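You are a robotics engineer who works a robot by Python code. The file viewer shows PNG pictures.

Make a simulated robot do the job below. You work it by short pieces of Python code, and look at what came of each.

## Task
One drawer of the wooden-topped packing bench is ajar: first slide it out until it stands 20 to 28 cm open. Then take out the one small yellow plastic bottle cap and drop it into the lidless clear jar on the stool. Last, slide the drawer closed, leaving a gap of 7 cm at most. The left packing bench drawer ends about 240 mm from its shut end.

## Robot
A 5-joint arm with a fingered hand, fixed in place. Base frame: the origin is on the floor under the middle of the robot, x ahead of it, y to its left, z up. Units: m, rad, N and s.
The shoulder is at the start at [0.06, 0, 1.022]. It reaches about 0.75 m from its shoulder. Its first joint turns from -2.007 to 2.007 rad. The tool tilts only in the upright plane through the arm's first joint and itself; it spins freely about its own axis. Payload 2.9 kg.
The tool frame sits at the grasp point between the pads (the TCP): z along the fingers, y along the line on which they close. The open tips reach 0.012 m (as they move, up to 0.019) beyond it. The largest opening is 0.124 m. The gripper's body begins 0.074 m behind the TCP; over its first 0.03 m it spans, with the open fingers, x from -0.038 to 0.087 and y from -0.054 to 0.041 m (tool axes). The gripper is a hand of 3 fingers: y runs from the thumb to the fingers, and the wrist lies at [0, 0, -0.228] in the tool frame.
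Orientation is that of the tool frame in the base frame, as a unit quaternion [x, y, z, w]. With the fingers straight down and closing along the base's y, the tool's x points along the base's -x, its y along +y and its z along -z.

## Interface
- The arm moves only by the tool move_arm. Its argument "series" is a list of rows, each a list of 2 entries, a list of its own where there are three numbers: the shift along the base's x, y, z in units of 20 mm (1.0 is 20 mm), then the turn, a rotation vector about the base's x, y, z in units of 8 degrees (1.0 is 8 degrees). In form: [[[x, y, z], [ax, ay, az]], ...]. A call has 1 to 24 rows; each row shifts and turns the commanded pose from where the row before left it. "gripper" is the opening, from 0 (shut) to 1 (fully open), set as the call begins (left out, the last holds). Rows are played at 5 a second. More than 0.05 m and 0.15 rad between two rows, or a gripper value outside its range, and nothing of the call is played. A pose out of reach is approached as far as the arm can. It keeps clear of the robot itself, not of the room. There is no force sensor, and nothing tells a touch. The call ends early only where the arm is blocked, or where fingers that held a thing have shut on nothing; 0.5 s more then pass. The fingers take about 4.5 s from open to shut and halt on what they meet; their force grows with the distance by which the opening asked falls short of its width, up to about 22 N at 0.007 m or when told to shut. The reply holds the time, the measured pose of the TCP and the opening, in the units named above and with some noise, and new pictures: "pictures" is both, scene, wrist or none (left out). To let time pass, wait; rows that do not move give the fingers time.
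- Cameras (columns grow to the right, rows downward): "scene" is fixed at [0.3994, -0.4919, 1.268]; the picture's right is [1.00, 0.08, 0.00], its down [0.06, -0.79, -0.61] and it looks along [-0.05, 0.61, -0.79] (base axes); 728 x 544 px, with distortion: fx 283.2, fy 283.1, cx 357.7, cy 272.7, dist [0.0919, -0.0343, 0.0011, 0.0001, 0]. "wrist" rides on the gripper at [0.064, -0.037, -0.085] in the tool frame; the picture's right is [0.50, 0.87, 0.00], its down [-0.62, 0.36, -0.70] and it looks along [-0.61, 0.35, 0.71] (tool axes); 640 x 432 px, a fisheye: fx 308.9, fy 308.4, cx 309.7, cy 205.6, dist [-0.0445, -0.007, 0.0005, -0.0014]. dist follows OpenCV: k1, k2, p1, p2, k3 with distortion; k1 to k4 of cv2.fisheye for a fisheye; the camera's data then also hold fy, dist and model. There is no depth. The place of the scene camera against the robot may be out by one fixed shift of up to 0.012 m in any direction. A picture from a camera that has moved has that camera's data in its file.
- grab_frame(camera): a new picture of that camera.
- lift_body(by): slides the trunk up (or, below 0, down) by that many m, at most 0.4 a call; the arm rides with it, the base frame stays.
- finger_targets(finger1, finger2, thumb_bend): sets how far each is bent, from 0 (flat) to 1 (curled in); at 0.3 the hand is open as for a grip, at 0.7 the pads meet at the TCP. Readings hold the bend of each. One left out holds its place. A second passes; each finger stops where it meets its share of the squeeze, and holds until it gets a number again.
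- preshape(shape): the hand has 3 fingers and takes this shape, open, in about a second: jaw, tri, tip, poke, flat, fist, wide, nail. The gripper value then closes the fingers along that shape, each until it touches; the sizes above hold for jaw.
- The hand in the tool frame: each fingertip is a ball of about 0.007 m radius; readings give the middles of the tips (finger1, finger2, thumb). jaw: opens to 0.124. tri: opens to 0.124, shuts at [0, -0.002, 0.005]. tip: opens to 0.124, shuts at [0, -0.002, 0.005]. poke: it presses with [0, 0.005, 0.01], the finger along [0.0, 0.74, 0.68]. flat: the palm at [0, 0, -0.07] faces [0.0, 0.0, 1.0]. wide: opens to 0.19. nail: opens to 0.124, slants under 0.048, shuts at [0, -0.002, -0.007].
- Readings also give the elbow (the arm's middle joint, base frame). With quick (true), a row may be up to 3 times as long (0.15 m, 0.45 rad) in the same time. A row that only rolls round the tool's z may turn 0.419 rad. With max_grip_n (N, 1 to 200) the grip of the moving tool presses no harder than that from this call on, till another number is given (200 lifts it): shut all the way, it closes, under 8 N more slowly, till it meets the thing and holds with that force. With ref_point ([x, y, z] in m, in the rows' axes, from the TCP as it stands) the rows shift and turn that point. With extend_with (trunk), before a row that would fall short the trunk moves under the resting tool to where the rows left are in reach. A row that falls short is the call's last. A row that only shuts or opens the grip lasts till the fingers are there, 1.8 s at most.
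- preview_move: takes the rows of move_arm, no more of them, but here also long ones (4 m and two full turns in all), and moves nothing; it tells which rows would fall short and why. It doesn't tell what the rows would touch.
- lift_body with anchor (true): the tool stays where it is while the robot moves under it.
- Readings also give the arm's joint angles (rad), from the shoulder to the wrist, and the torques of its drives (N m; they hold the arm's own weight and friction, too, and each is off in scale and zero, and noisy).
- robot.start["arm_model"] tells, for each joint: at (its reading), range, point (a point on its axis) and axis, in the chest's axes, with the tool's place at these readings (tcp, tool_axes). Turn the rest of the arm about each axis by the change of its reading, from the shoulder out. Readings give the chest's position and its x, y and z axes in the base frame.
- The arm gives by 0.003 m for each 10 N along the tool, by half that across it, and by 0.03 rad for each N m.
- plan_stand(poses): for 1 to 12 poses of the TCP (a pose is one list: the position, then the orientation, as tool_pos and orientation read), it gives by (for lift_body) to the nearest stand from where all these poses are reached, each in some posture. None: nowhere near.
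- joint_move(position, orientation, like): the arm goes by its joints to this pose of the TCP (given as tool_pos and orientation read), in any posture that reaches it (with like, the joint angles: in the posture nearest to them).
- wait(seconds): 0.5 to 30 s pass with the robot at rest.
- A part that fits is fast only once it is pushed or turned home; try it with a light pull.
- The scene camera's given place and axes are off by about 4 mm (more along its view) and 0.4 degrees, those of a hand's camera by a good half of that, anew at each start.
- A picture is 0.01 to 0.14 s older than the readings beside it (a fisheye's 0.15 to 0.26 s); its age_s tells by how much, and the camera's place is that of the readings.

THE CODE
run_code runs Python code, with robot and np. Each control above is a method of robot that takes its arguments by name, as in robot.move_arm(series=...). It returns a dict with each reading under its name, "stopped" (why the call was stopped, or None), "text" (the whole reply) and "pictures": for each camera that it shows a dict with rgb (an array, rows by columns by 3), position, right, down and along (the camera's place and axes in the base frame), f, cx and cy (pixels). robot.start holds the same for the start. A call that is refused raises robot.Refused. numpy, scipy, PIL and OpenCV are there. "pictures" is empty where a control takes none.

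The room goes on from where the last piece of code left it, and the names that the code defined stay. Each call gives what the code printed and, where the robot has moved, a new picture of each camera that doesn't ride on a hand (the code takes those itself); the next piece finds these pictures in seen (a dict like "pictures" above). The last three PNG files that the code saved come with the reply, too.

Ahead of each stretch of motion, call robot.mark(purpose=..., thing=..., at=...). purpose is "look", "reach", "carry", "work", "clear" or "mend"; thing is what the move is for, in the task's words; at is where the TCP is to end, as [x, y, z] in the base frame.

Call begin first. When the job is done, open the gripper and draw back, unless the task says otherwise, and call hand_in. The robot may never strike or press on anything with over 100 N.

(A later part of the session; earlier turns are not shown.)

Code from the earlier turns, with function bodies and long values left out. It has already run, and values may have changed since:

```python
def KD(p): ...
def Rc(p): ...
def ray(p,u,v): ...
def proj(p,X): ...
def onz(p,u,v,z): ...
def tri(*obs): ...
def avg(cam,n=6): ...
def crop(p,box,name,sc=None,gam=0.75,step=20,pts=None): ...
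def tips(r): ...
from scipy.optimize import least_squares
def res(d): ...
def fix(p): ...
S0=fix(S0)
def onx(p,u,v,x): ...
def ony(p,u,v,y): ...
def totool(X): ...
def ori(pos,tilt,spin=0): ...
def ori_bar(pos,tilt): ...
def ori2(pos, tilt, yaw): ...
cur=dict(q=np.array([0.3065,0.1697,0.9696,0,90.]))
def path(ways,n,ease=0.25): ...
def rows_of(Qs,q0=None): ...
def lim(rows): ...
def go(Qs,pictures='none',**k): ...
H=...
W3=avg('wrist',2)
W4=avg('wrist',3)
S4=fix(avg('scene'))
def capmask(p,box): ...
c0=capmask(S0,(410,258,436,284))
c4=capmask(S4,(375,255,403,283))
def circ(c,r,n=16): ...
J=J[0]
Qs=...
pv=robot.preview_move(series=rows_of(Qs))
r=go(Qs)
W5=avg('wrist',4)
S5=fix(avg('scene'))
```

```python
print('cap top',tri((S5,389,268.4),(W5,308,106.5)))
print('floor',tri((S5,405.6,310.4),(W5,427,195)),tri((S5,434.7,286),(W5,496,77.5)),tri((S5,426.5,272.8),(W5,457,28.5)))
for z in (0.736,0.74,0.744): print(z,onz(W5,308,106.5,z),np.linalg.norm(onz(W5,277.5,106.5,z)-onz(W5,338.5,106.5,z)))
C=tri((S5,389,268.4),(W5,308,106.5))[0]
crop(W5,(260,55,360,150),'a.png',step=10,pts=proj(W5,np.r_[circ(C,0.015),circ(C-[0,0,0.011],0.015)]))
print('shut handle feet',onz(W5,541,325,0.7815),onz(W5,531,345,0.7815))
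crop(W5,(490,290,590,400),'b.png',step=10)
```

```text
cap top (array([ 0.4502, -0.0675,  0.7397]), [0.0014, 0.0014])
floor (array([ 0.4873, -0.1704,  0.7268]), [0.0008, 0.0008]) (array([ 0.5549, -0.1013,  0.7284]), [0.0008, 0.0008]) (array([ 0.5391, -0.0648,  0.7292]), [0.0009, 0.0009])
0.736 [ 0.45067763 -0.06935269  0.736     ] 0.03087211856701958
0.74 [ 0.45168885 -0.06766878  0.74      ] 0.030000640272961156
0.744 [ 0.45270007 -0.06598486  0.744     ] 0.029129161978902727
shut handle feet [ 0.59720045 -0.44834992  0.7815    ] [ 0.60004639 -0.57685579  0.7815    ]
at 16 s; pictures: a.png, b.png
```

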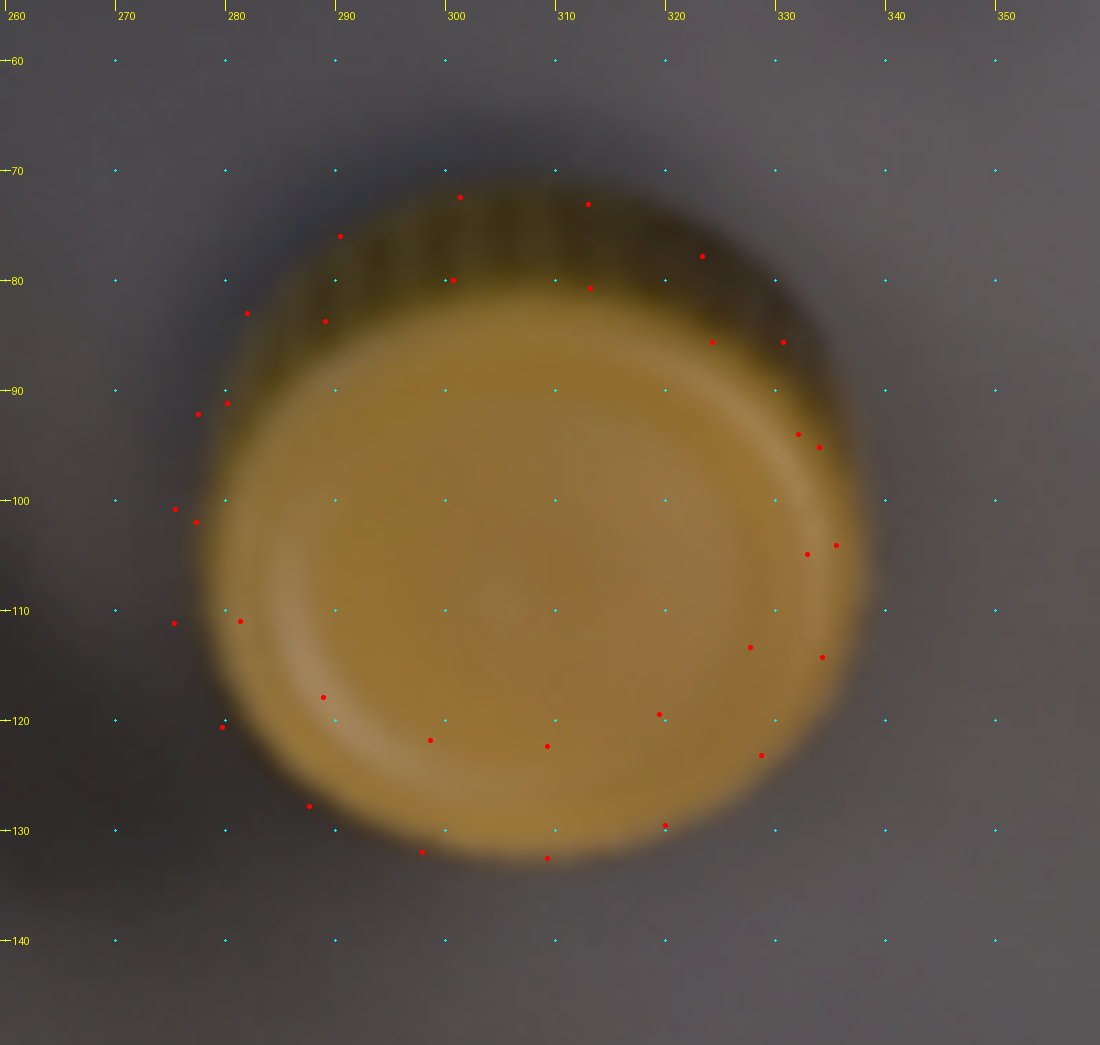

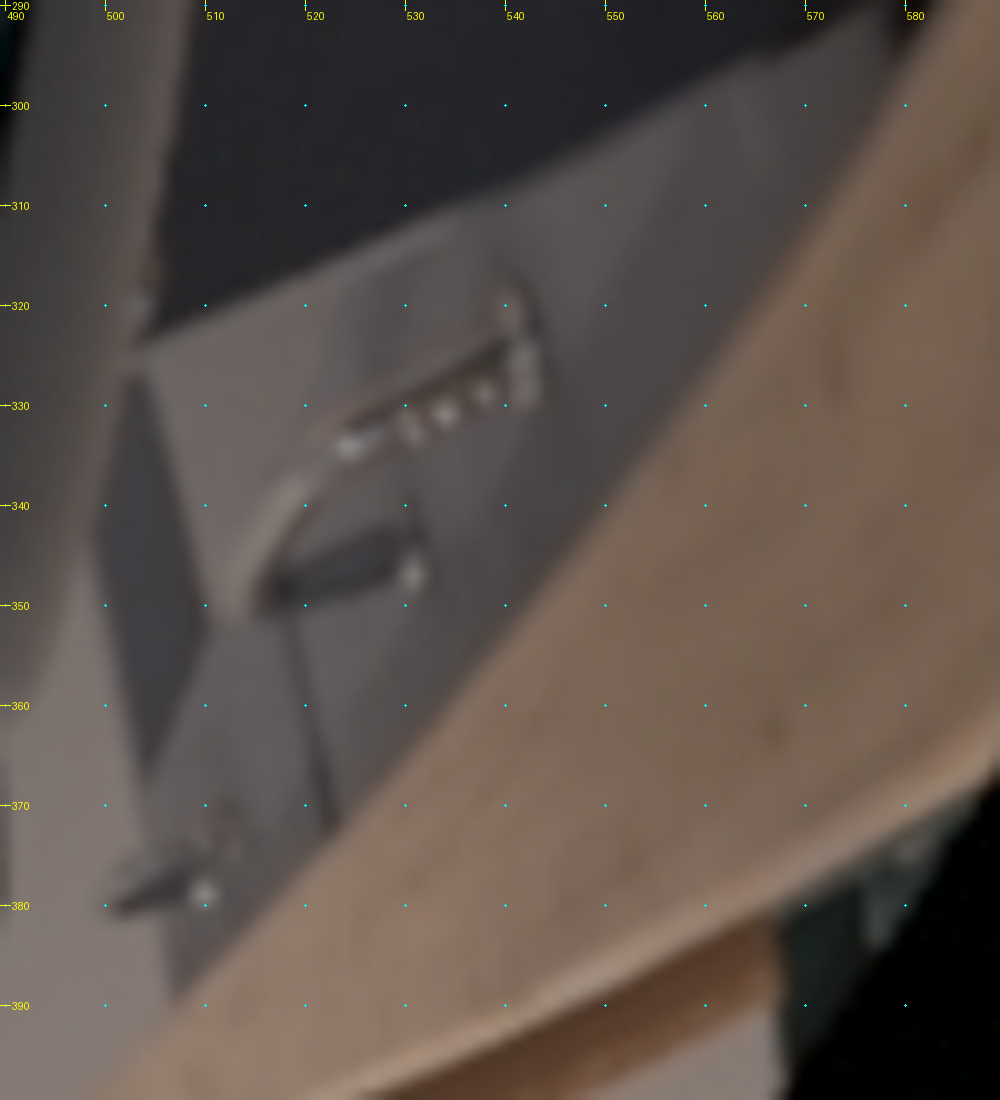

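```python
robot.mark(purpose='reach',thing='yellow bottle cap',at=[0.4513,-0.0672,0.742])
r=go(path([[0.451,-0.068,0.765,0,-60],[0.4513,-0.0672,0.742,0,-60]],7,ease=0.35))
W6=avg('wrist',2)
crop(W6,(0,0,640,432),'a.png',step=40,pts=proj(W6,circ([0.4515,-0.0677,0.74],0.015)))
r=go([cur['q']],gripper=0.0,max_grip_n=8)
W7=avg('wrist',2)
crop(W7,(0,0,640,432),'b.png',step=40,pts=proj(W7,circ([0.4515,-0.0677,0.74],0.015)))
```

```text
t: 17.2
tool_pos: [0.4517, -0.0681, 0.7417]
orientation: [0.966, 0.258, 0.0, 0.0]
finger_gap: 0.0522
shape: jaw
bend: [0.53, 0.53, 0.53]
fingertips: [[0.0286, 0.0171, 0.0048], [-0.0288, 0.0174, 0.0045], [-0.0003, -0.0336, 0.0051]]
joint angles: [0.175, 0.99, 0.0, 1.676, 0.0, 0.478, 0.874]
joint torques: [0.08, -12.45, 0.28, -1.73, -0.01, -0.07, -0.05]
elbow: [0.3206, -0.0474, 1.1559]
joints allow a turn about the tool's z of: [2.094, -3.84]
trunk travel left (down, up): [-0.563, 0.427]
chest position: [0.0022, -0.0001, 1.0233]
chest axes: [[1.0, 0.0, -0.001], [0.0, 1.0, -0.0007], [0.001, 0.0007, 1.0]]
stopped None err [ 0.0004 -0.0009 -0.0003] [ 0.   0.  -0.1]
t: 18.8
tool_pos: [0.4516, -0.068, 0.7418]
orientation: [0.966, 0.258, 0.0, 0.0]
finger_gap: 0.0283
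shape: jaw
bend: [0.61, 0.62, 0.61]
fingertips: [[0.0179, 0.0096, 0.0057], [-0.0172, 0.0105, 0.0038], [-0.0004, -0.0192, 0.004]]
joint angles: [0.175, 0.99, 0.0, 1.676, 0.0, 0.476, 0.874]
joint torques: [0.14, -12.0, 0.21, -1.98, -0.03, 0.0, -0.07]
elbow: [0.3206, -0.0474, 1.1559]
joints allow a turn about the tool's z of: [2.094, -3.84]
trunk travel left (down, up): [-0.563, 0.427]
chest position: [0.0022, -0.0, 1.0232]
chest axes: [[1.0, 0.0, -0.001], [0.0, 1.0, -0.0008], [0.001, 0.0008, 1.0]]
stopped None err [ 0.0003 -0.0008 -0.0002] [ 0.   0.  -0.1]
at 19 s; pictures: scene, a.png, b.png
```

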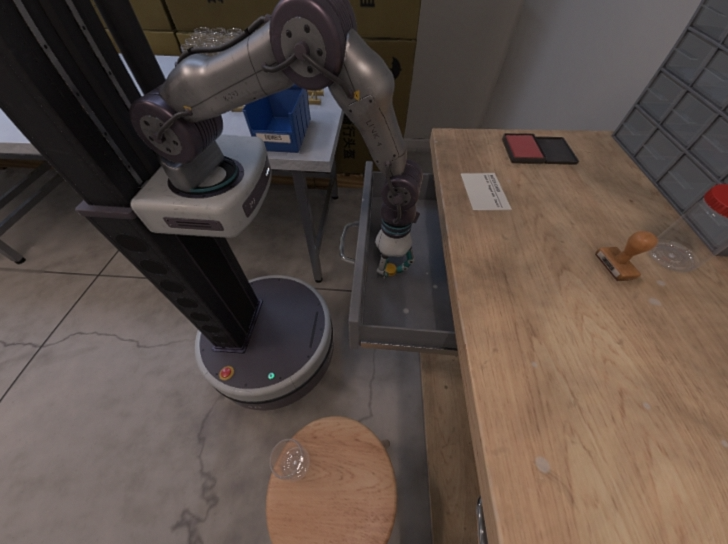

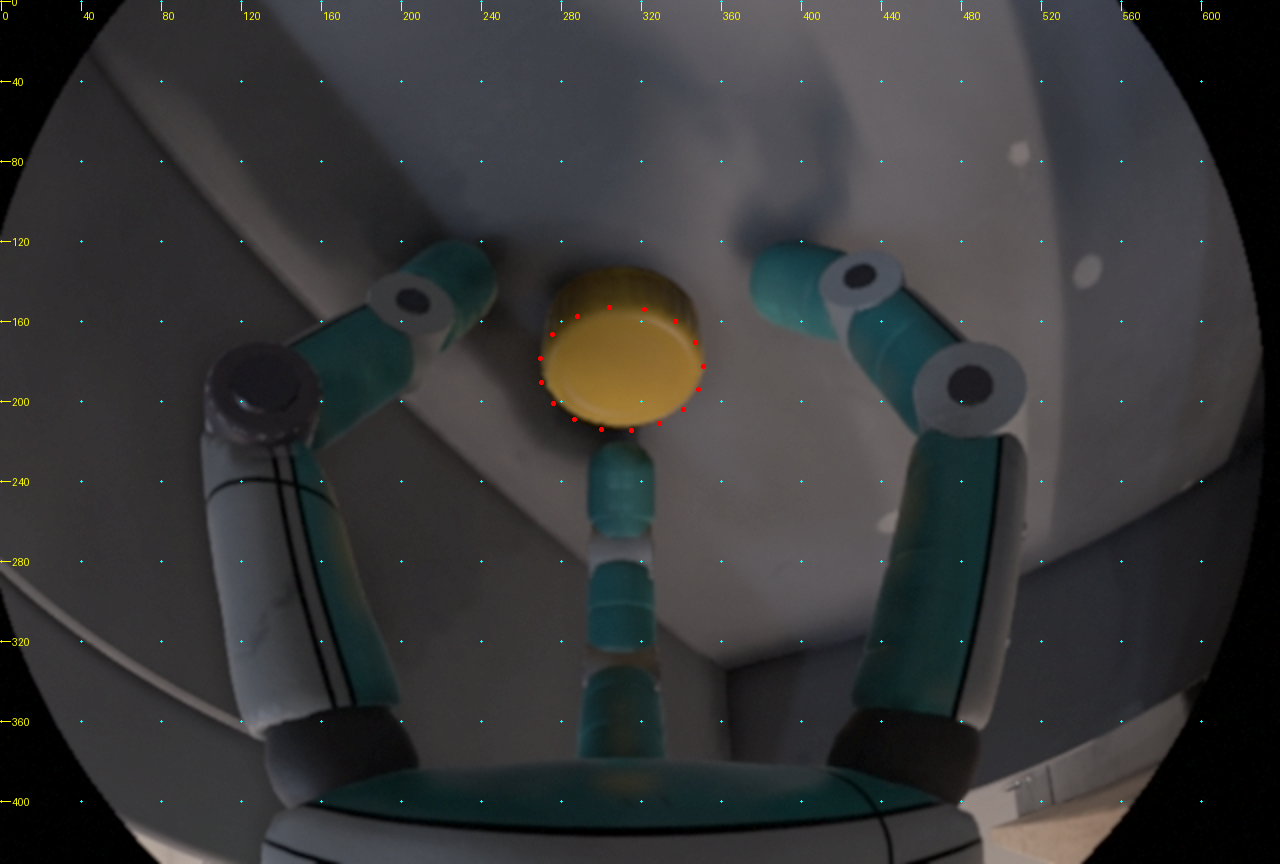

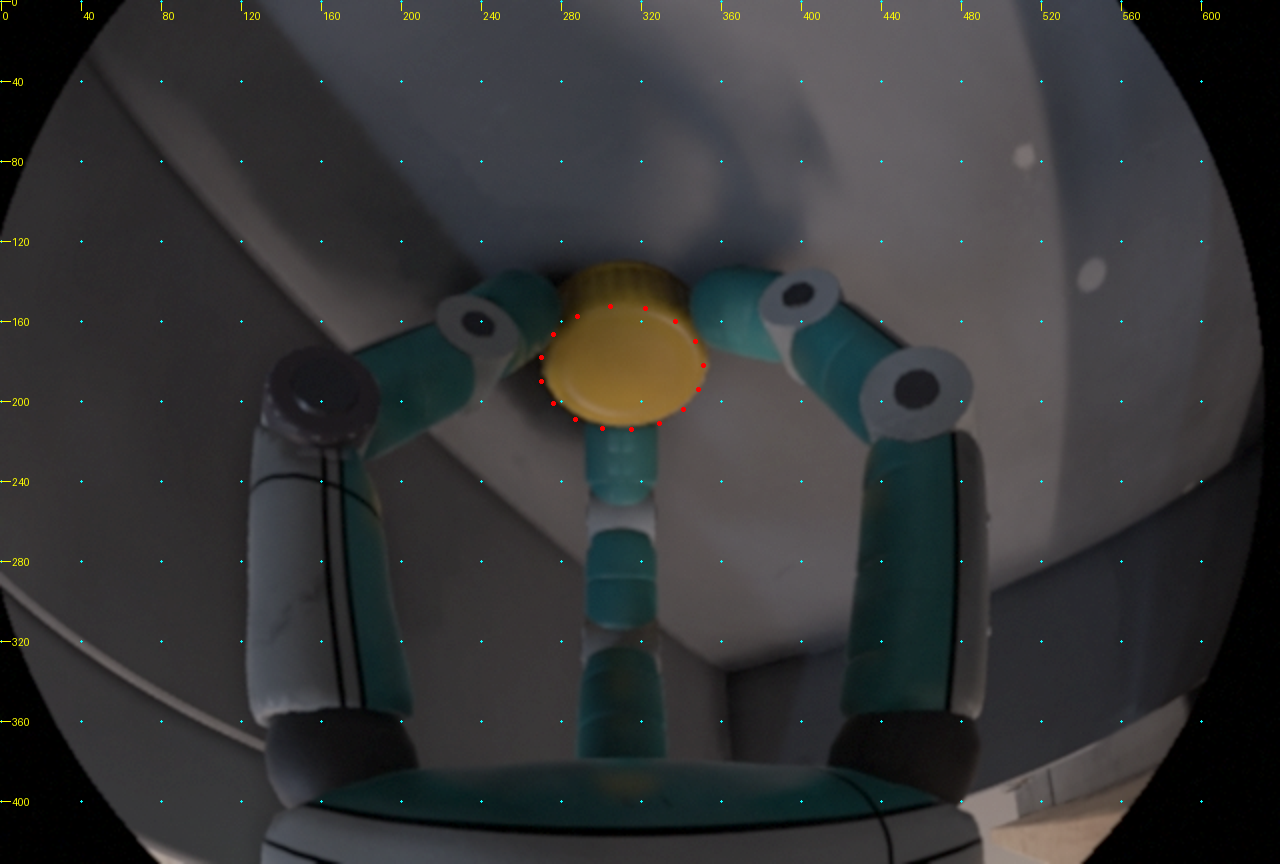

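```python
Qs=path([[0.4513,-0.069,0.83,0,-60],[0.43,-0.11,0.885,0,-60],[0.355,-0.25,0.88,2,-60],[0.275,-0.40,0.78,5,-60],[0.257,-0.433,0.635,6,-60]],24,ease=0.25)
print(lim(rows_of(Qs)));print(Qs.round(3)[:,:3])
pv=robot.preview_move(series=rows_of(list(Qs[1:])+[np.array([0.257,-0.433,0.59,6,-60])]));print(pv['text'])
assert 'every row' in pv['text']
robot.mark(purpose='carry',thing='yellow bottle cap',at=[0.257,-0.433,0.592])
r=go(Qs)
W8=avg('wrist',5);S8=fix(avg('scene'))
J=np.array([0.257,-0.433,0.57])
crop(W8,(150,0,470,280),'a.png',step=20,pts=proj(W8,np.r_[circ(J,0.031),circ([J[0],J[1],0.455],0.031)]))
crop(S8,(220,380,400,544),'b.png',pts=proj(S8,tips(r)))
```

```text
(np.float64(0.0388891261404837), np.float64(0.011277469689943306))
[[ 0.451 -0.067  0.749]
 [ 0.451 -0.067  0.762]
 [ 0.451 -0.068  0.781]
 [ 0.451 -0.068  0.805]
 [ 0.451 -0.069  0.832]
 [ 0.444 -0.084  0.866]
 [ 0.43  -0.11   0.885]
 [ 0.416 -0.136  0.885]
 [ 0.4   -0.167  0.884]
 [ 0.382 -0.2    0.883]
 [ 0.364 -0.232  0.881]
 [ 0.349 -0.262  0.878]
 [ 0.332 -0.293  0.869]
 [ 0.316 -0.324  0.854]
 [ 0.3   -0.353  0.833]
 [ 0.287 -0.378  0.81 ]
 [ 0.277 -0.397  0.786]
 [ 0.27  -0.408  0.761]
 [ 0.265 -0.419  0.731]
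 [ 0.261 -0.426  0.702]
 [ 0.258 -0.43   0.676]
 [ 0.257 -0.432  0.656]
 [ 0.257 -0.433  0.642]
 [ 0.257 -0.433  0.635]]
every row is in reach
fingertips at the last pose, as now bent (base frame): [[0.278, -0.434, 0.585], [0.248, -0.451, 0.586], [0.248, -0.418, 0.583]]
t: 24.8
tool_pos: [0.2571, -0.4355, 0.6345]
orientation: [0.964, 0.26, 0.008, 0.05]
finger_gap: 0.0283
shape: jaw
bend: [0.61, 0.62, 0.61]
fingertips: [[0.0179, 0.01, 0.0039], [-0.017, 0.0104, 0.0049], [-0.0004, -0.0195, 0.0036]]
joint angles: [1.143, 1.438, 0.0, 1.089, 0.0, 0.51, -0.099]
joint torques: [0.13, -13.78, 0.21, -2.39, 0.0, -0.04, -0.07]
elbow: [0.182, -0.2681, 1.028]
joints allow a turn about the tool's z of: [2.967, -2.793]
trunk travel left (down, up): [-0.563, 0.427]
chest position: [0.0002, -0.0008, 1.0215]
chest axes: [[1.0, 0.0, -0.0001], [0.0, 1.0, 0.0009], [0.0001, -0.0009, 1.0]]
stopped None err [ 0.0001 -0.0025 -0.0005] [0.2 0.1 0.2]
at 25 s; pictures: scene, a.png, b.png
```

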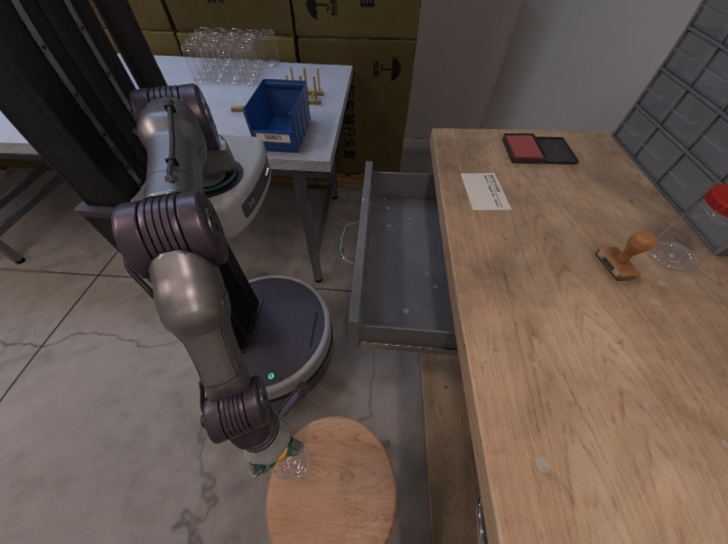

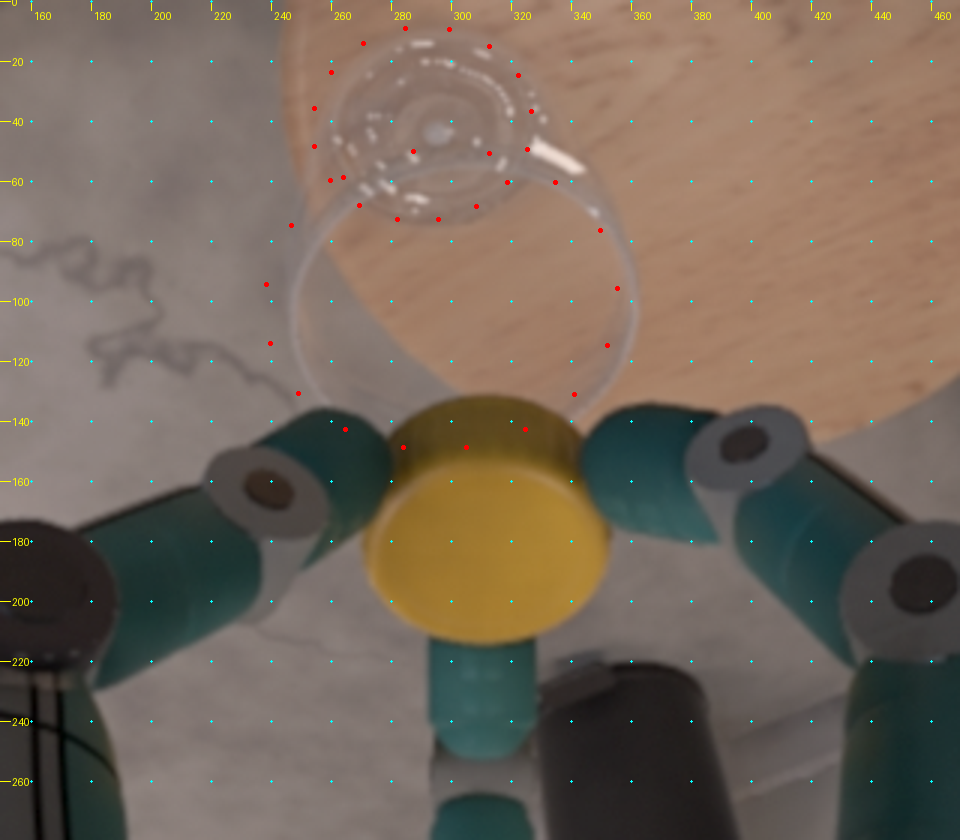

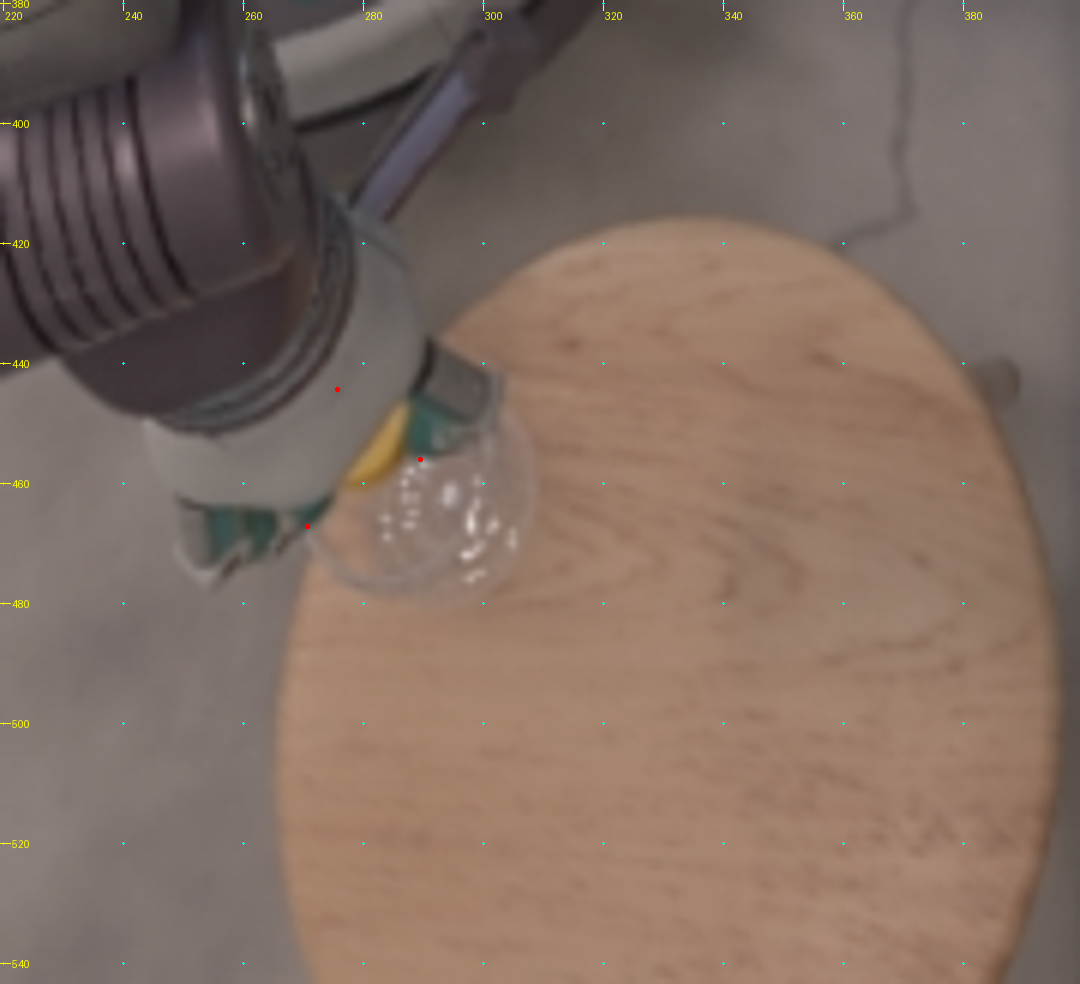

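```python
rim=[(247.5,102),(252,83),(270,65),(300,54.5),(330,58.5),(348,71),(361,100),(357,120),(345,136),(256,128)]
for z in (0.565,0.57,0.575):
    P=np.array([onz(W8,*uv,z)[:2] for uv in rim]); f=least_squares(lambda c:np.linalg.norm(P-c[:2],axis=1)-c[2],[0.257,-0.433,0.03]).x;print(z,f)
    if z==0.57: Jc=f
print(tri((W8,304,102),(W3,92.5,235.5),(W4,131,244)))
tgt=[Jc[0]-0.0003,Jc[1]+0.0025,0.592,6,-60];print(tgt)
assert np.linalg.norm(np.array(tgt[:2])-J[:2])<0.008
robot.mark(purpose='carry',thing='yellow bottle cap',at=tgt[:3])
r=go(path([tgt],5,ease=0.35))
W9=avg('wrist',2);crop(W9,(150,0,470,280),'a.png',step=20,pts=proj(W9,circ([Jc[0],Jc[1],0.57],Jc[2])))
assert np.linalg.norm(np.array(r['tool_pos'][:2])-Jc[:2])<0.004
r=go([cur['q']],gripper=0.42)
W10=avg('wrist',3);crop(W10,(150,0,470,280),'b.png',step=20)
```

```text
0.565 [ 0.25848191 -0.4395612   0.03137921]
0.57 [ 0.25958764 -0.43693784  0.03032196]
0.575 [ 0.26069337 -0.43431449  0.02926471]
(array([ 0.2568, -0.4375,  0.565 ]), [0.0026, 0.0009, 0.003])
[np.float64(0.25928763920009795), np.float64(-0.43443784178776645), 0.592, 6, -60]
t: 26.3
tool_pos: [0.2601, -0.4351, 0.5922]
orientation: [0.964, 0.26, 0.009, 0.05]
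finger_gap: 0.0276
shape: jaw
bend: [0.61, 0.62, 0.61]
fingertips: [[0.0179, 0.01, 0.0039], [-0.017, 0.0104, 0.0049], [0.0008, -0.019, 0.004]]
joint angles: [1.141, 1.6, 0.0, 0.897, 0.0, 0.539, -0.096]
joint torques: [0.1, -14.41, 0.2, -2.14, 0.01, -0.1, -0.05]
elbow: [0.18, -0.2629, 0.9798]
joints allow a turn about the tool's z of: [2.967, -2.793]
trunk travel left (down, up): [-0.563, 0.427]
chest position: [0.0001, -0.0008, 1.0215]
chest axes: [[1.0, 0.0, 0.0], [0.0, 1.0, 0.0009], [0.0, -0.0009, 1.0]]
stopped None err [ 0.0008 -0.0007  0.0002] [0.2 0.  0.2]
t: 27.5
tool_pos: [0.2602, -0.4353, 0.5925]
orientation: [0.964, 0.26, 0.008, 0.05]
finger_gap: 0.0524
shape: jaw
bend: [0.53, 0.53, 0.53]
fingertips: [[0.0285, 0.0158, 0.0047], [-0.029, 0.0174, 0.005], [0.0004, -0.0327, 0.0048]]
joint angles: [1.141, 1.6, 0.0, 0.899, 0.0, 0.539, -0.096]
joint torques: [0.09, -13.71, 0.31, -2.45, 0.0, -0.03, -0.06]
elbow: [0.18, -0.2629, 0.9798]
joints allow a turn about the tool's z of: [2.967, -2.793]
trunk travel left (down, up): [-0.563, 0.427]
chest position: [0.0002, -0.0008, 1.0215]
chest axes: [[1.0, 0.0, 0.0], [0.0, 1.0, 0.0008], [0.0, -0.0008, 1.0]]
stopped None err [ 0.0009 -0.0009  0.0005] [0.1 0.1 0.2]
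at 28 s; pictures: scene, a.png, b.png
```

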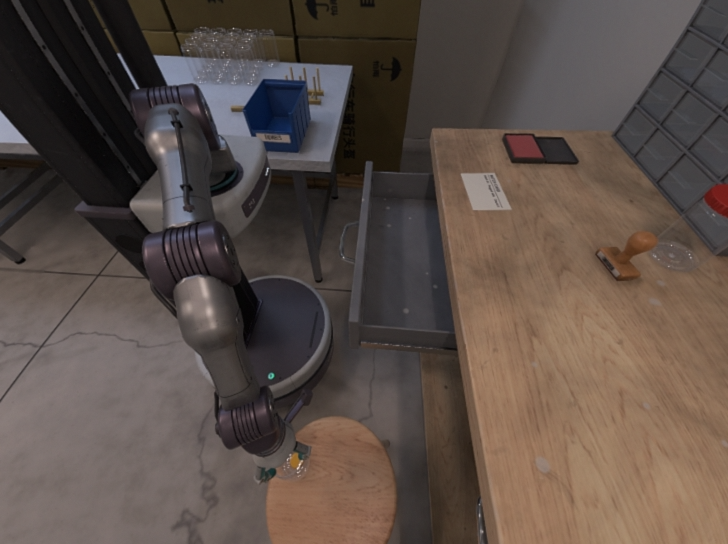

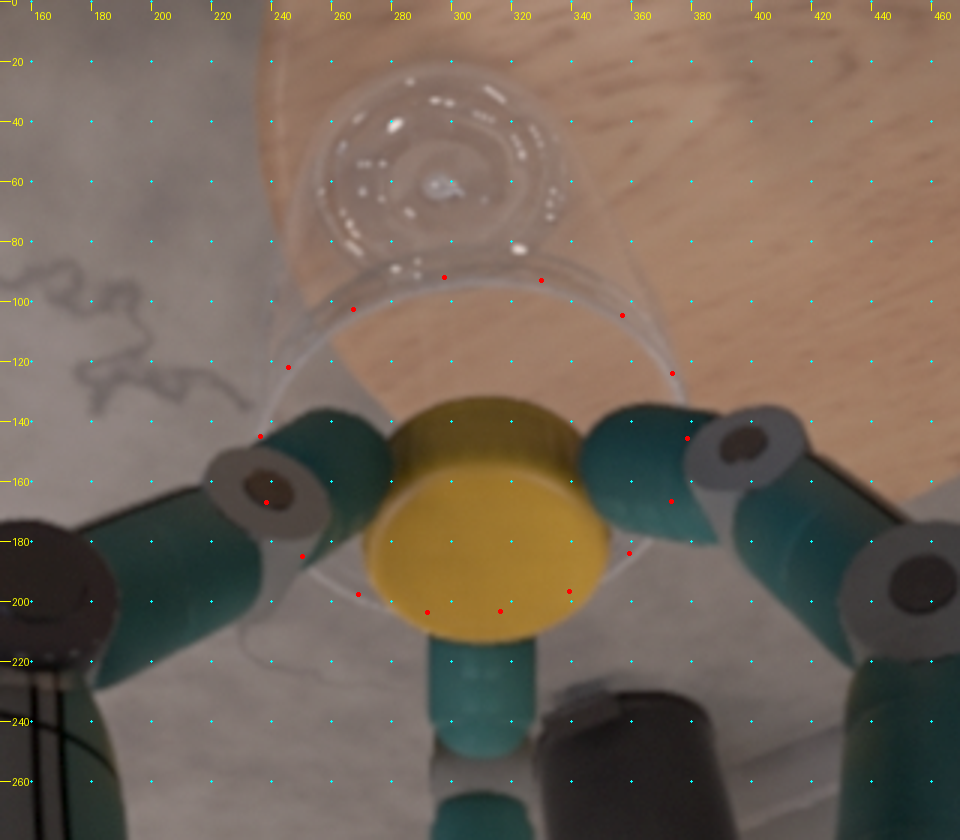

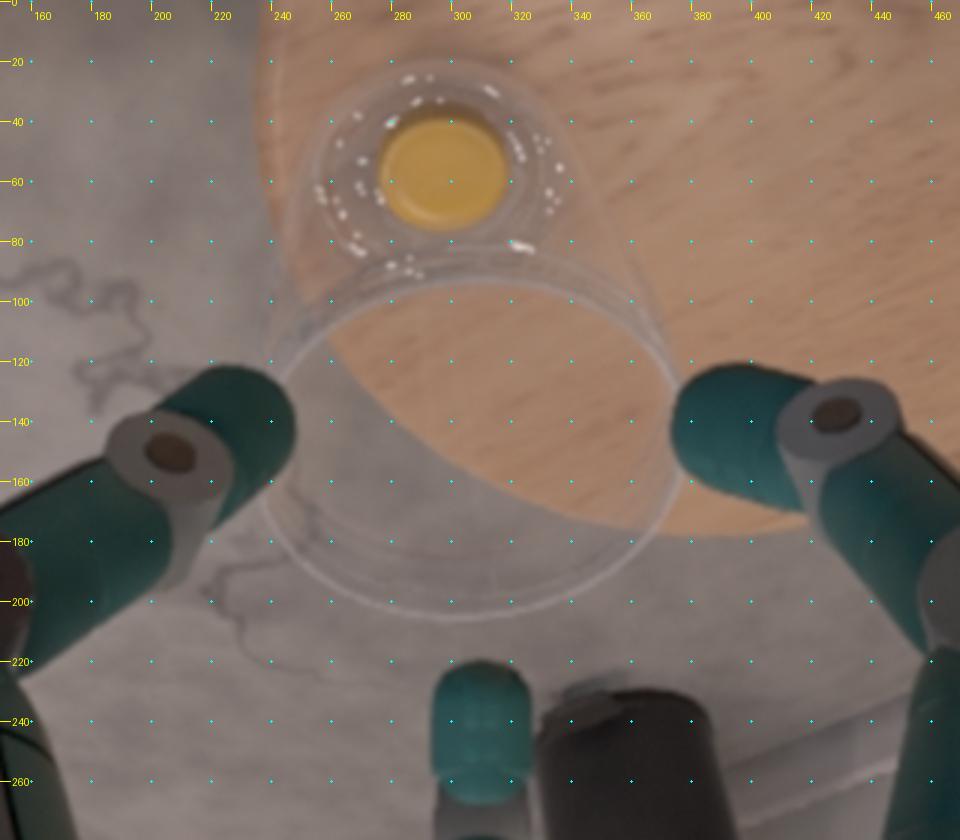

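```python
S10=fix(avg('scene'));crop(S10,(330,200,400,350),'a.png',step=10,pts=proj(S10,np.r_[H-[0.078,0,0],[[0.3749,-0.2653,0.84]]]))
def hand_spheres(open_=False):
    L=[]
    for a in (30,150,270):
        u=np.array([np.cos(np.radians(a)),np.sin(np.radians(a)),0])
        for rr,z,R_ in ([(0.033,0.005,0.007),(0.042,-0.012,0.009),(0.053,-0.038,0.011),(0.032,-0.074,0.011)] if open_ else [(0.021,-0.009,0.008),(0.041,-0.033,0.010),(0.032,-0.074,0.011)]): L.append((*(u*rr+[0,0,z]),R_))
    for z in (-0.1,-0.13,-0.16,-0.19): L.append((0,0,z,0.042))
    L+=[(0,0,-0.228,0.06),(0.072,-0.042,-0.095,0.028),(0.09,-0.052,-0.115,0.028)]
    return np.array(L)
def dbox(P,lo,hi): return np.linalg.norm(np.maximum(0,np.maximum(np.array(lo)-P,P-np.array(hi))),axis=1)
def clear(q,xf,open_=False):
    Hs=hand_spheres(open_);P=q[:3]+ori2(q[:3],*q[3:]).apply(Hs[:,:3])
    return [round(float((dbox(P,*b)-Hs[:,3]).min()),3) for b in [([xf,-0.266,0.72],[xf+0.3,0.215,0.84]),([xf-0.046,-0.095,0.775],[xf,0.047,0.788]),([0.543,-1,0.84],[1.2,0.32,0.885])]]
def tipx(q): return (q[:3]+ori2(q[:3],*q[3:]).apply([[0.006,0.003,0.005],[-0.006,0.003,0.005],[0,-0.007,0.005]]))[:,0].max()+0.007
qs=cur['q'].copy()
Qa=path([[0.262,-0.425,0.65,8,-56],[0.285,-0.30,0.745,24,-24],[0.345,-0.195,0.76,33,0]],14,ease=0.25)
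cur['q']=Qa[-1]
Qb=path([[0.385,-0.18,0.76,39,0],[0.48,-0.18,0.76,59,0],[0.582,-0.18,0.76,70,0]],20,ease=0.3)
cur['q']=qs
for q in Qa: print(q.round(3),clear(q,0.374),clear(q,0.374,True))
for q in Qb: print(q.round(3),round(tipx(q),4),clear(q,max(0.374,tipx(q))))
print(lim(rows_of(Qa)),lim(rows_of(Qb,Qa[-1])))
print(robot.preview_move(series=rows_of(list(Qa)+list(Qb[1::2])))['text'])
```

```text
[  0.26   -0.434   0.602   6.235 -59.531] [0.068, 0.219, 0.234] [0.068, 0.219, 0.234]
[  0.26   -0.431   0.623   6.834 -58.332] [0.065, 0.21, 0.234] [0.065, 0.21, 0.234]
[  0.262  -0.425   0.65    8.01  -55.979] [0.061, 0.197, 0.229] [0.061, 0.197, 0.229]
[  0.265  -0.412   0.674  10.106 -51.916] [0.058, 0.178, 0.229] [0.058, 0.178, 0.229]
[  0.268  -0.392   0.696  12.901 -46.595] [0.06, 0.154, 0.234] [0.06, 0.154, 0.234]
[  0.271  -0.368   0.714  16.091 -40.461] [0.07, 0.128, 0.242] [0.07, 0.128, 0.232]
[  0.276  -0.341   0.73   19.371 -33.958] [0.073, 0.104, 0.239] [0.06, 0.104, 0.227]
[  0.281  -0.315   0.741  22.436 -27.53 ] [0.057, 0.087, 0.234] [0.046, 0.087, 0.223]
[  0.288  -0.29    0.747  25.035 -21.542] [0.052, 0.075, 0.23] [0.043, 0.075, 0.22]
[  0.3    -0.265   0.753  27.421 -15.613] [0.045, 0.066, 0.221] [0.037, 0.066, 0.213]
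[ 0.315 -0.238  0.757 29.68  -9.619] [0.034, 0.053, 0.21] [0.027, 0.053, 0.203]
[ 0.33  -0.216  0.759 31.425 -4.696] [0.024, 0.041, 0.2] [0.015, 0.041, 0.193]
[ 0.34  -0.202  0.76  32.513 -1.482] [0.016, 0.034, 0.193] [0.007, 0.034, 0.187]
[ 0.345 -0.195  0.76  33.     0.   ] [0.013, 0.031, 0.189] [0.003, 0.031, 0.184]
[ 0.348 -0.194  0.76  33.418  0.   ] 0.3605 [0.01, 0.028, 0.187]
[ 0.354 -0.191  0.76  34.223  0.   ] 0.3663 [0.005, 0.023, 0.182]
[ 0.362 -0.187  0.76  35.436  0.   ] 0.3749 [-0.002, 0.016, 0.174]
[ 0.373 -0.182  0.76  37.094  0.   ] 0.386 [-0.001, 0.018, 0.165]
[ 0.387 -0.18   0.76  39.268  0.   ] 0.3994 [-0.001, 0.019, 0.154]
[ 0.401 -0.18   0.76  42.102  0.   ] 0.4141 [0.0, 0.021, 0.141]
[ 0.415 -0.18   0.76  45.191  0.   ] 0.4282 [0.001, 0.023, 0.13]
[ 0.428 -0.18   0.76  48.4    0.   ] 0.4418 [0.001, 0.024, 0.12]
[ 0.442 -0.18   0.76  51.595  0.   ] 0.4554 [0.002, 0.026, 0.11]
[ 0.456 -0.18   0.76  54.641  0.   ] 0.4693 [0.003, 0.026, 0.099]
[ 0.47  -0.18   0.76  57.403  0.   ] 0.4838 [0.003, 0.025, 0.088]
[ 0.485 -0.18   0.76  59.77   0.   ] 0.4991 [0.004, 0.025, 0.076]
[ 0.501 -0.18   0.76  61.945  0.   ] 0.5152 [0.004, 0.025, 0.063]
[ 0.518 -0.18   0.76  63.991  0.   ] 0.5319 [0.005, 0.026, 0.051]
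[ 0.535 -0.18   0.76  65.89   0.   ] 0.5491 [0.005, 0.027, 0.04]
[ 0.55  -0.18   0.76  67.377  0.   ] 0.5642 [0.005, 0.027, 0.033]
[ 0.563 -0.18   0.76  68.48   0.   ] 0.5765 [0.006, 0.028, 0.03]
[ 0.572 -0.18   0.76  69.255  0.   ] 0.586 [0.006, 0.028, 0.029]
[ 0.579 -0.18   0.76  69.751  0.   ] 0.5925 [0.006, 0.028, 0.028]
[ 0.582 -0.18   0.76  70.     0.   ] 0.5959 [0.006, 0.028, 0.026]
(np.float64(0.031036783798609004), np.float64(0.1259774549891101)) (np.float64(0.017204390601952224), np.float64(0.05724754005620108))
every row is in reach
fingertips at the last pose, as now bent (base frame): [[0.599, -0.153, 0.763], [0.588, -0.206, 0.781], [0.573, -0.189, 0.728]]
at 28 s; pictures: scene, a.png
```

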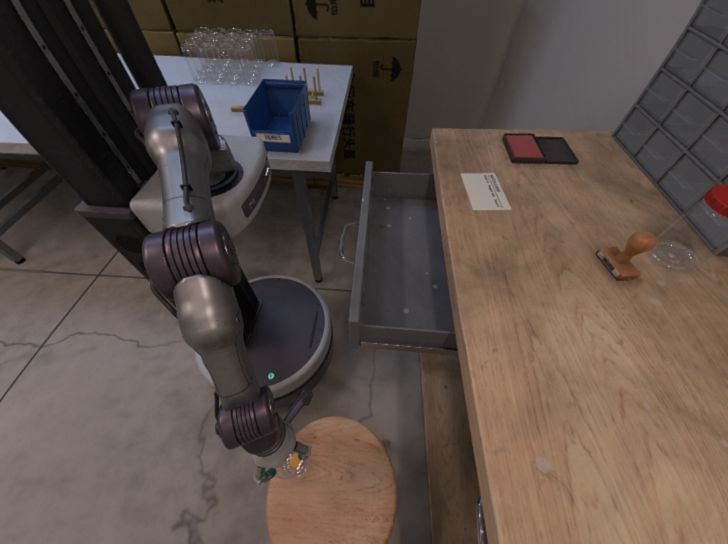

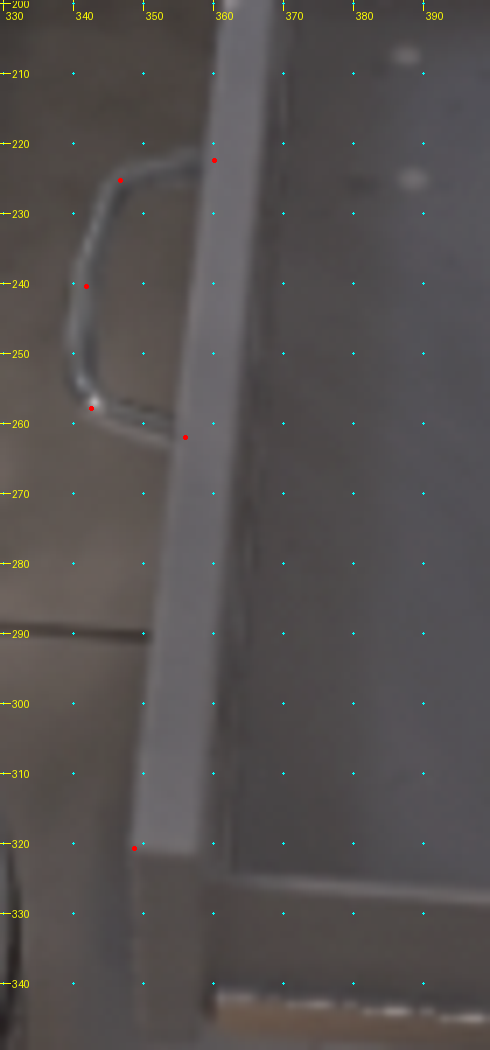

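```python
qs=cur['q'].copy()
Qa=path([[0.262,-0.425,0.65,8,-56],[0.285,-0.30,0.745,25,-24],[0.345,-0.197,0.76,34,0]],14,ease=0.25)
cur['q']=Qa[-1]
Qb=path([[0.385,-0.195,0.76,43,0],[0.48,-0.195,0.76,60,0],[0.581,-0.195,0.76,70,0]],22,ease=0.3)
cur['q']=qs
t1=robot.preview_move(series=rows_of(list(Qa[1::2])+list(Qb[:10])+list(Qb[11::2])))['text'];print(t1)
assert 'every row' in t1
robot.mark(purpose='reach',thing='drawer',at=[0.345,-0.197,0.76])
r=go(Qa,gripper=0.0,max_grip_n=15)
W11=avg('wrist',2);crop(W11,(0,0,640,432),'a.png',step=40)
assert r['stopped'] is None and np.linalg.norm(np.array(r['tool_pos'])-cur['q'][:3])<0.006 and r['finger_gap']<0.01
robot.mark(purpose='work',thing='drawer',at=[0.581,-0.195,0.76])
r=go(Qb)
W12=avg('wrist',3);S12=fix(avg('scene'))
crop(W12,(0,0,640,432),'b.png',step=40,gam=0.6);crop(S12,(330,180,510,380),'c.png',pts=proj(S12,H+[0.146,0,0]))
```

```text
every row is in reach
fingertips at the last pose, as now bent (base frame): [[0.598, -0.168, 0.762], [0.587, -0.22, 0.782], [0.572, -0.204, 0.728]]
t: 30.8
tool_pos: [0.3448, -0.1976, 0.7599]
orientation: [0.677, 0.676, 0.052, 0.287]
finger_gap: 0.0
shape: jaw
bend: [0.7, 0.7, 0.7]
fingertips: [[0.0058, 0.0033, 0.0045], [-0.0046, 0.003, 0.0057], [-0.0001, -0.005, 0.0059]]
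joint angles: [0.606, 0.915, 0.0, 2.522, 0.0, -0.888, -0.606]
joint torques: [-0.15, -9.12, 0.21, 0.5, -0.01, -0.35, -0.02]
elbow: [0.2695, -0.1424, 1.1729]
joints allow a turn about the tool's z of: [3.491, -2.269]
trunk travel left (down, up): [-0.563, 0.427]
chest position: [0.0006, 0.0004, 1.0218]
chest axes: [[1.0, 0.0, -0.0004], [0.0, 1.0, -0.0002], [0.0004, 0.0002, 1.0]]
stopped None err [-0.0002 -0.0006 -0.0001] [ 0.   0.1 -0.1]
t: 36.2
tool_pos: [0.5818, -0.196, 0.759]
orientation: [0.58, 0.58, 0.236, 0.521]
finger_gap: 0.001
shape: jaw
bend: [0.7, 0.7, 0.7]
fingertips: [[0.0058, 0.0026, 0.0048], [-0.0045, 0.0029, 0.005], [-0.0001, -0.006, 0.0035]]
joint angles: [0.36, 1.325, 0.0, 1.745, 0.0, -1.148, -0.36]
joint torques: [0.16, -12.96, 0.19, -1.3, -0.02, -0.51, -0.05]
elbow: [0.3347, -0.104, 1.0626]
joints allow a turn about the tool's z of: [3.316, -2.618]
trunk travel left (down, up): [-0.563, 0.427]
chest position: [0.0005, -0.0003, 1.0224]
chest axes: [[1.0, 0.0, -0.001], [0.0, 1.0, -0.0004], [0.001, 0.0004, 1.0]]
stopped None err [ 0.0008 -0.001  -0.001 ] [-0.   0.2 -0.1]
at 36 s; pictures: scene, a.png, b.png, c.png
```

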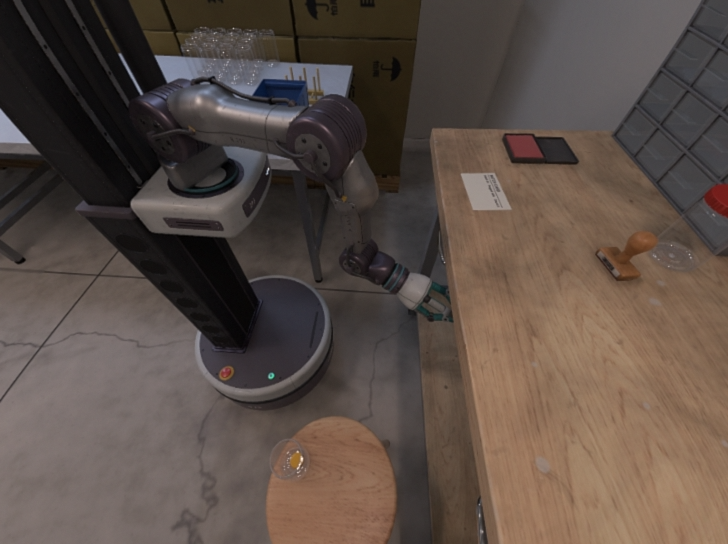

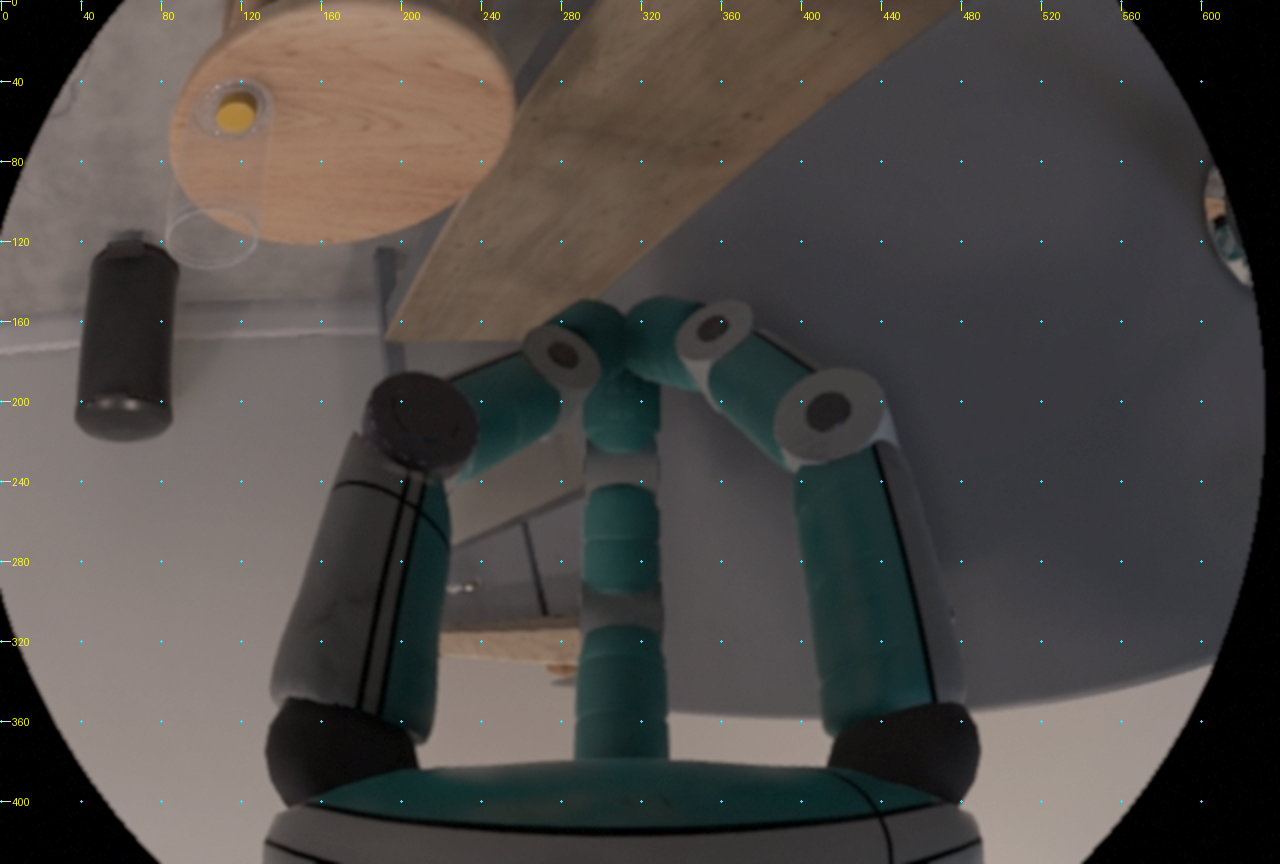

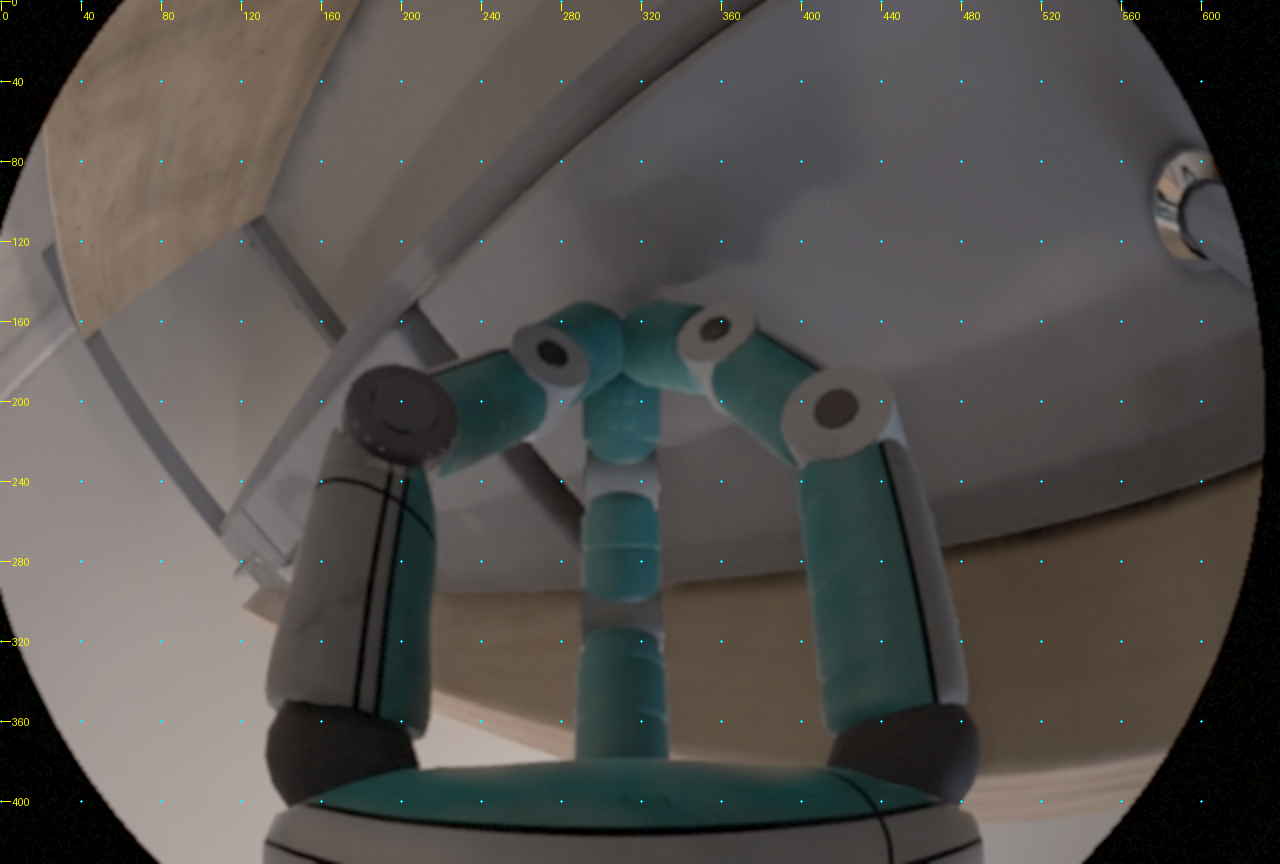

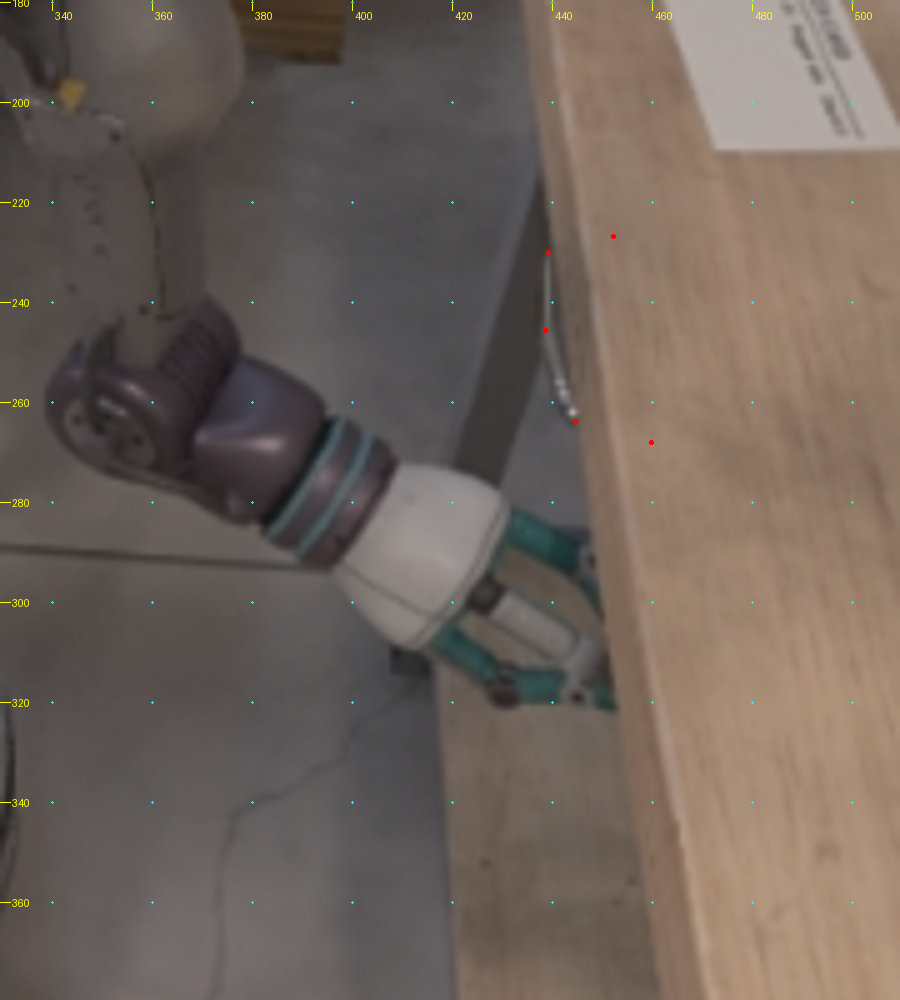

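```python
Qs=path([[0.50,-0.18,0.772,64,0],[0.42,-0.17,0.83,45,0]],9,ease=0.15)
print(Qs.round(3),lim(rows_of(Qs)));t1=robot.preview_move(series=rows_of(Qs))['text'];print(t1)
assert 'every row' in t1
robot.mark(purpose='clear',thing='drawer',at=[0.42,-0.17,0.83])
r=go(Qs,gripper=1.0)
W13=avg('wrist',3);S13=fix(avg('scene'))
crop(W13,(0,0,640,432),'a.png',step=40,gam=0.6,pts=proj(W13,H+[0.146,0,0]));crop(S13,(240,200,520,544),'b.png',pts=proj(S13,H+[0.146,0,0]))
```

```text
[[ 0.569 -0.193  0.76  69.576  0.   ]
 [ 0.544 -0.188  0.763 68.154  0.   ]
 [ 0.52  -0.183  0.767 66.184  0.   ]
 [ 0.499 -0.18   0.772 63.855  0.   ]
 [ 0.479 -0.177  0.78  60.917  0.   ]
 [ 0.46  -0.174  0.791 57.152  0.   ]
 [ 0.443 -0.172  0.805 52.668  0.   ]
 [ 0.427 -0.171  0.822 47.575  0.   ]
 [ 0.42  -0.17   0.83  45.     0.   ]] (np.float64(0.025700853721408738), np.float64(0.08950814909572417))
every row is in reach
fingertips at the last pose, as now bent (base frame): [[0.426, -0.166, 0.826], [0.425, -0.177, 0.829], [0.418, -0.173, 0.822]]
t: 39.1
tool_pos: [0.4203, -0.17, 0.8282]
orientation: [0.651, 0.654, 0.129, 0.362]
finger_gap: 0.1239
shape: jaw
bend: [0.3, 0.3, 0.3]
fingertips: [[0.0597, 0.0341, 0.0053], [-0.059, 0.034, 0.0051], [-0.0001, -0.0694, 0.0045]]
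joint angles: [0.442, 0.735, 0.0, 2.484, 0.0, -0.866, -0.442]
joint torques: [0.07, -9.01, 0.26, -0.79, -0.02, -0.34, -0.03]
elbow: [0.2619, -0.0981, 1.2172]
joints allow a turn about the tool's z of: [3.316, -2.443]
trunk travel left (down, up): [-0.563, 0.427]
chest position: [0.0, -0.0002, 1.0224]
chest axes: [[1.0, 0.0, -0.0005], [0.0, 1.0, -0.0005], [0.0005, 0.0005, 1.0]]
stopped None err [ 0.0003  0.     -0.0018] [-0.2 -0.1  0.2]
at 39 s; pictures: scene, a.png, b.png
```

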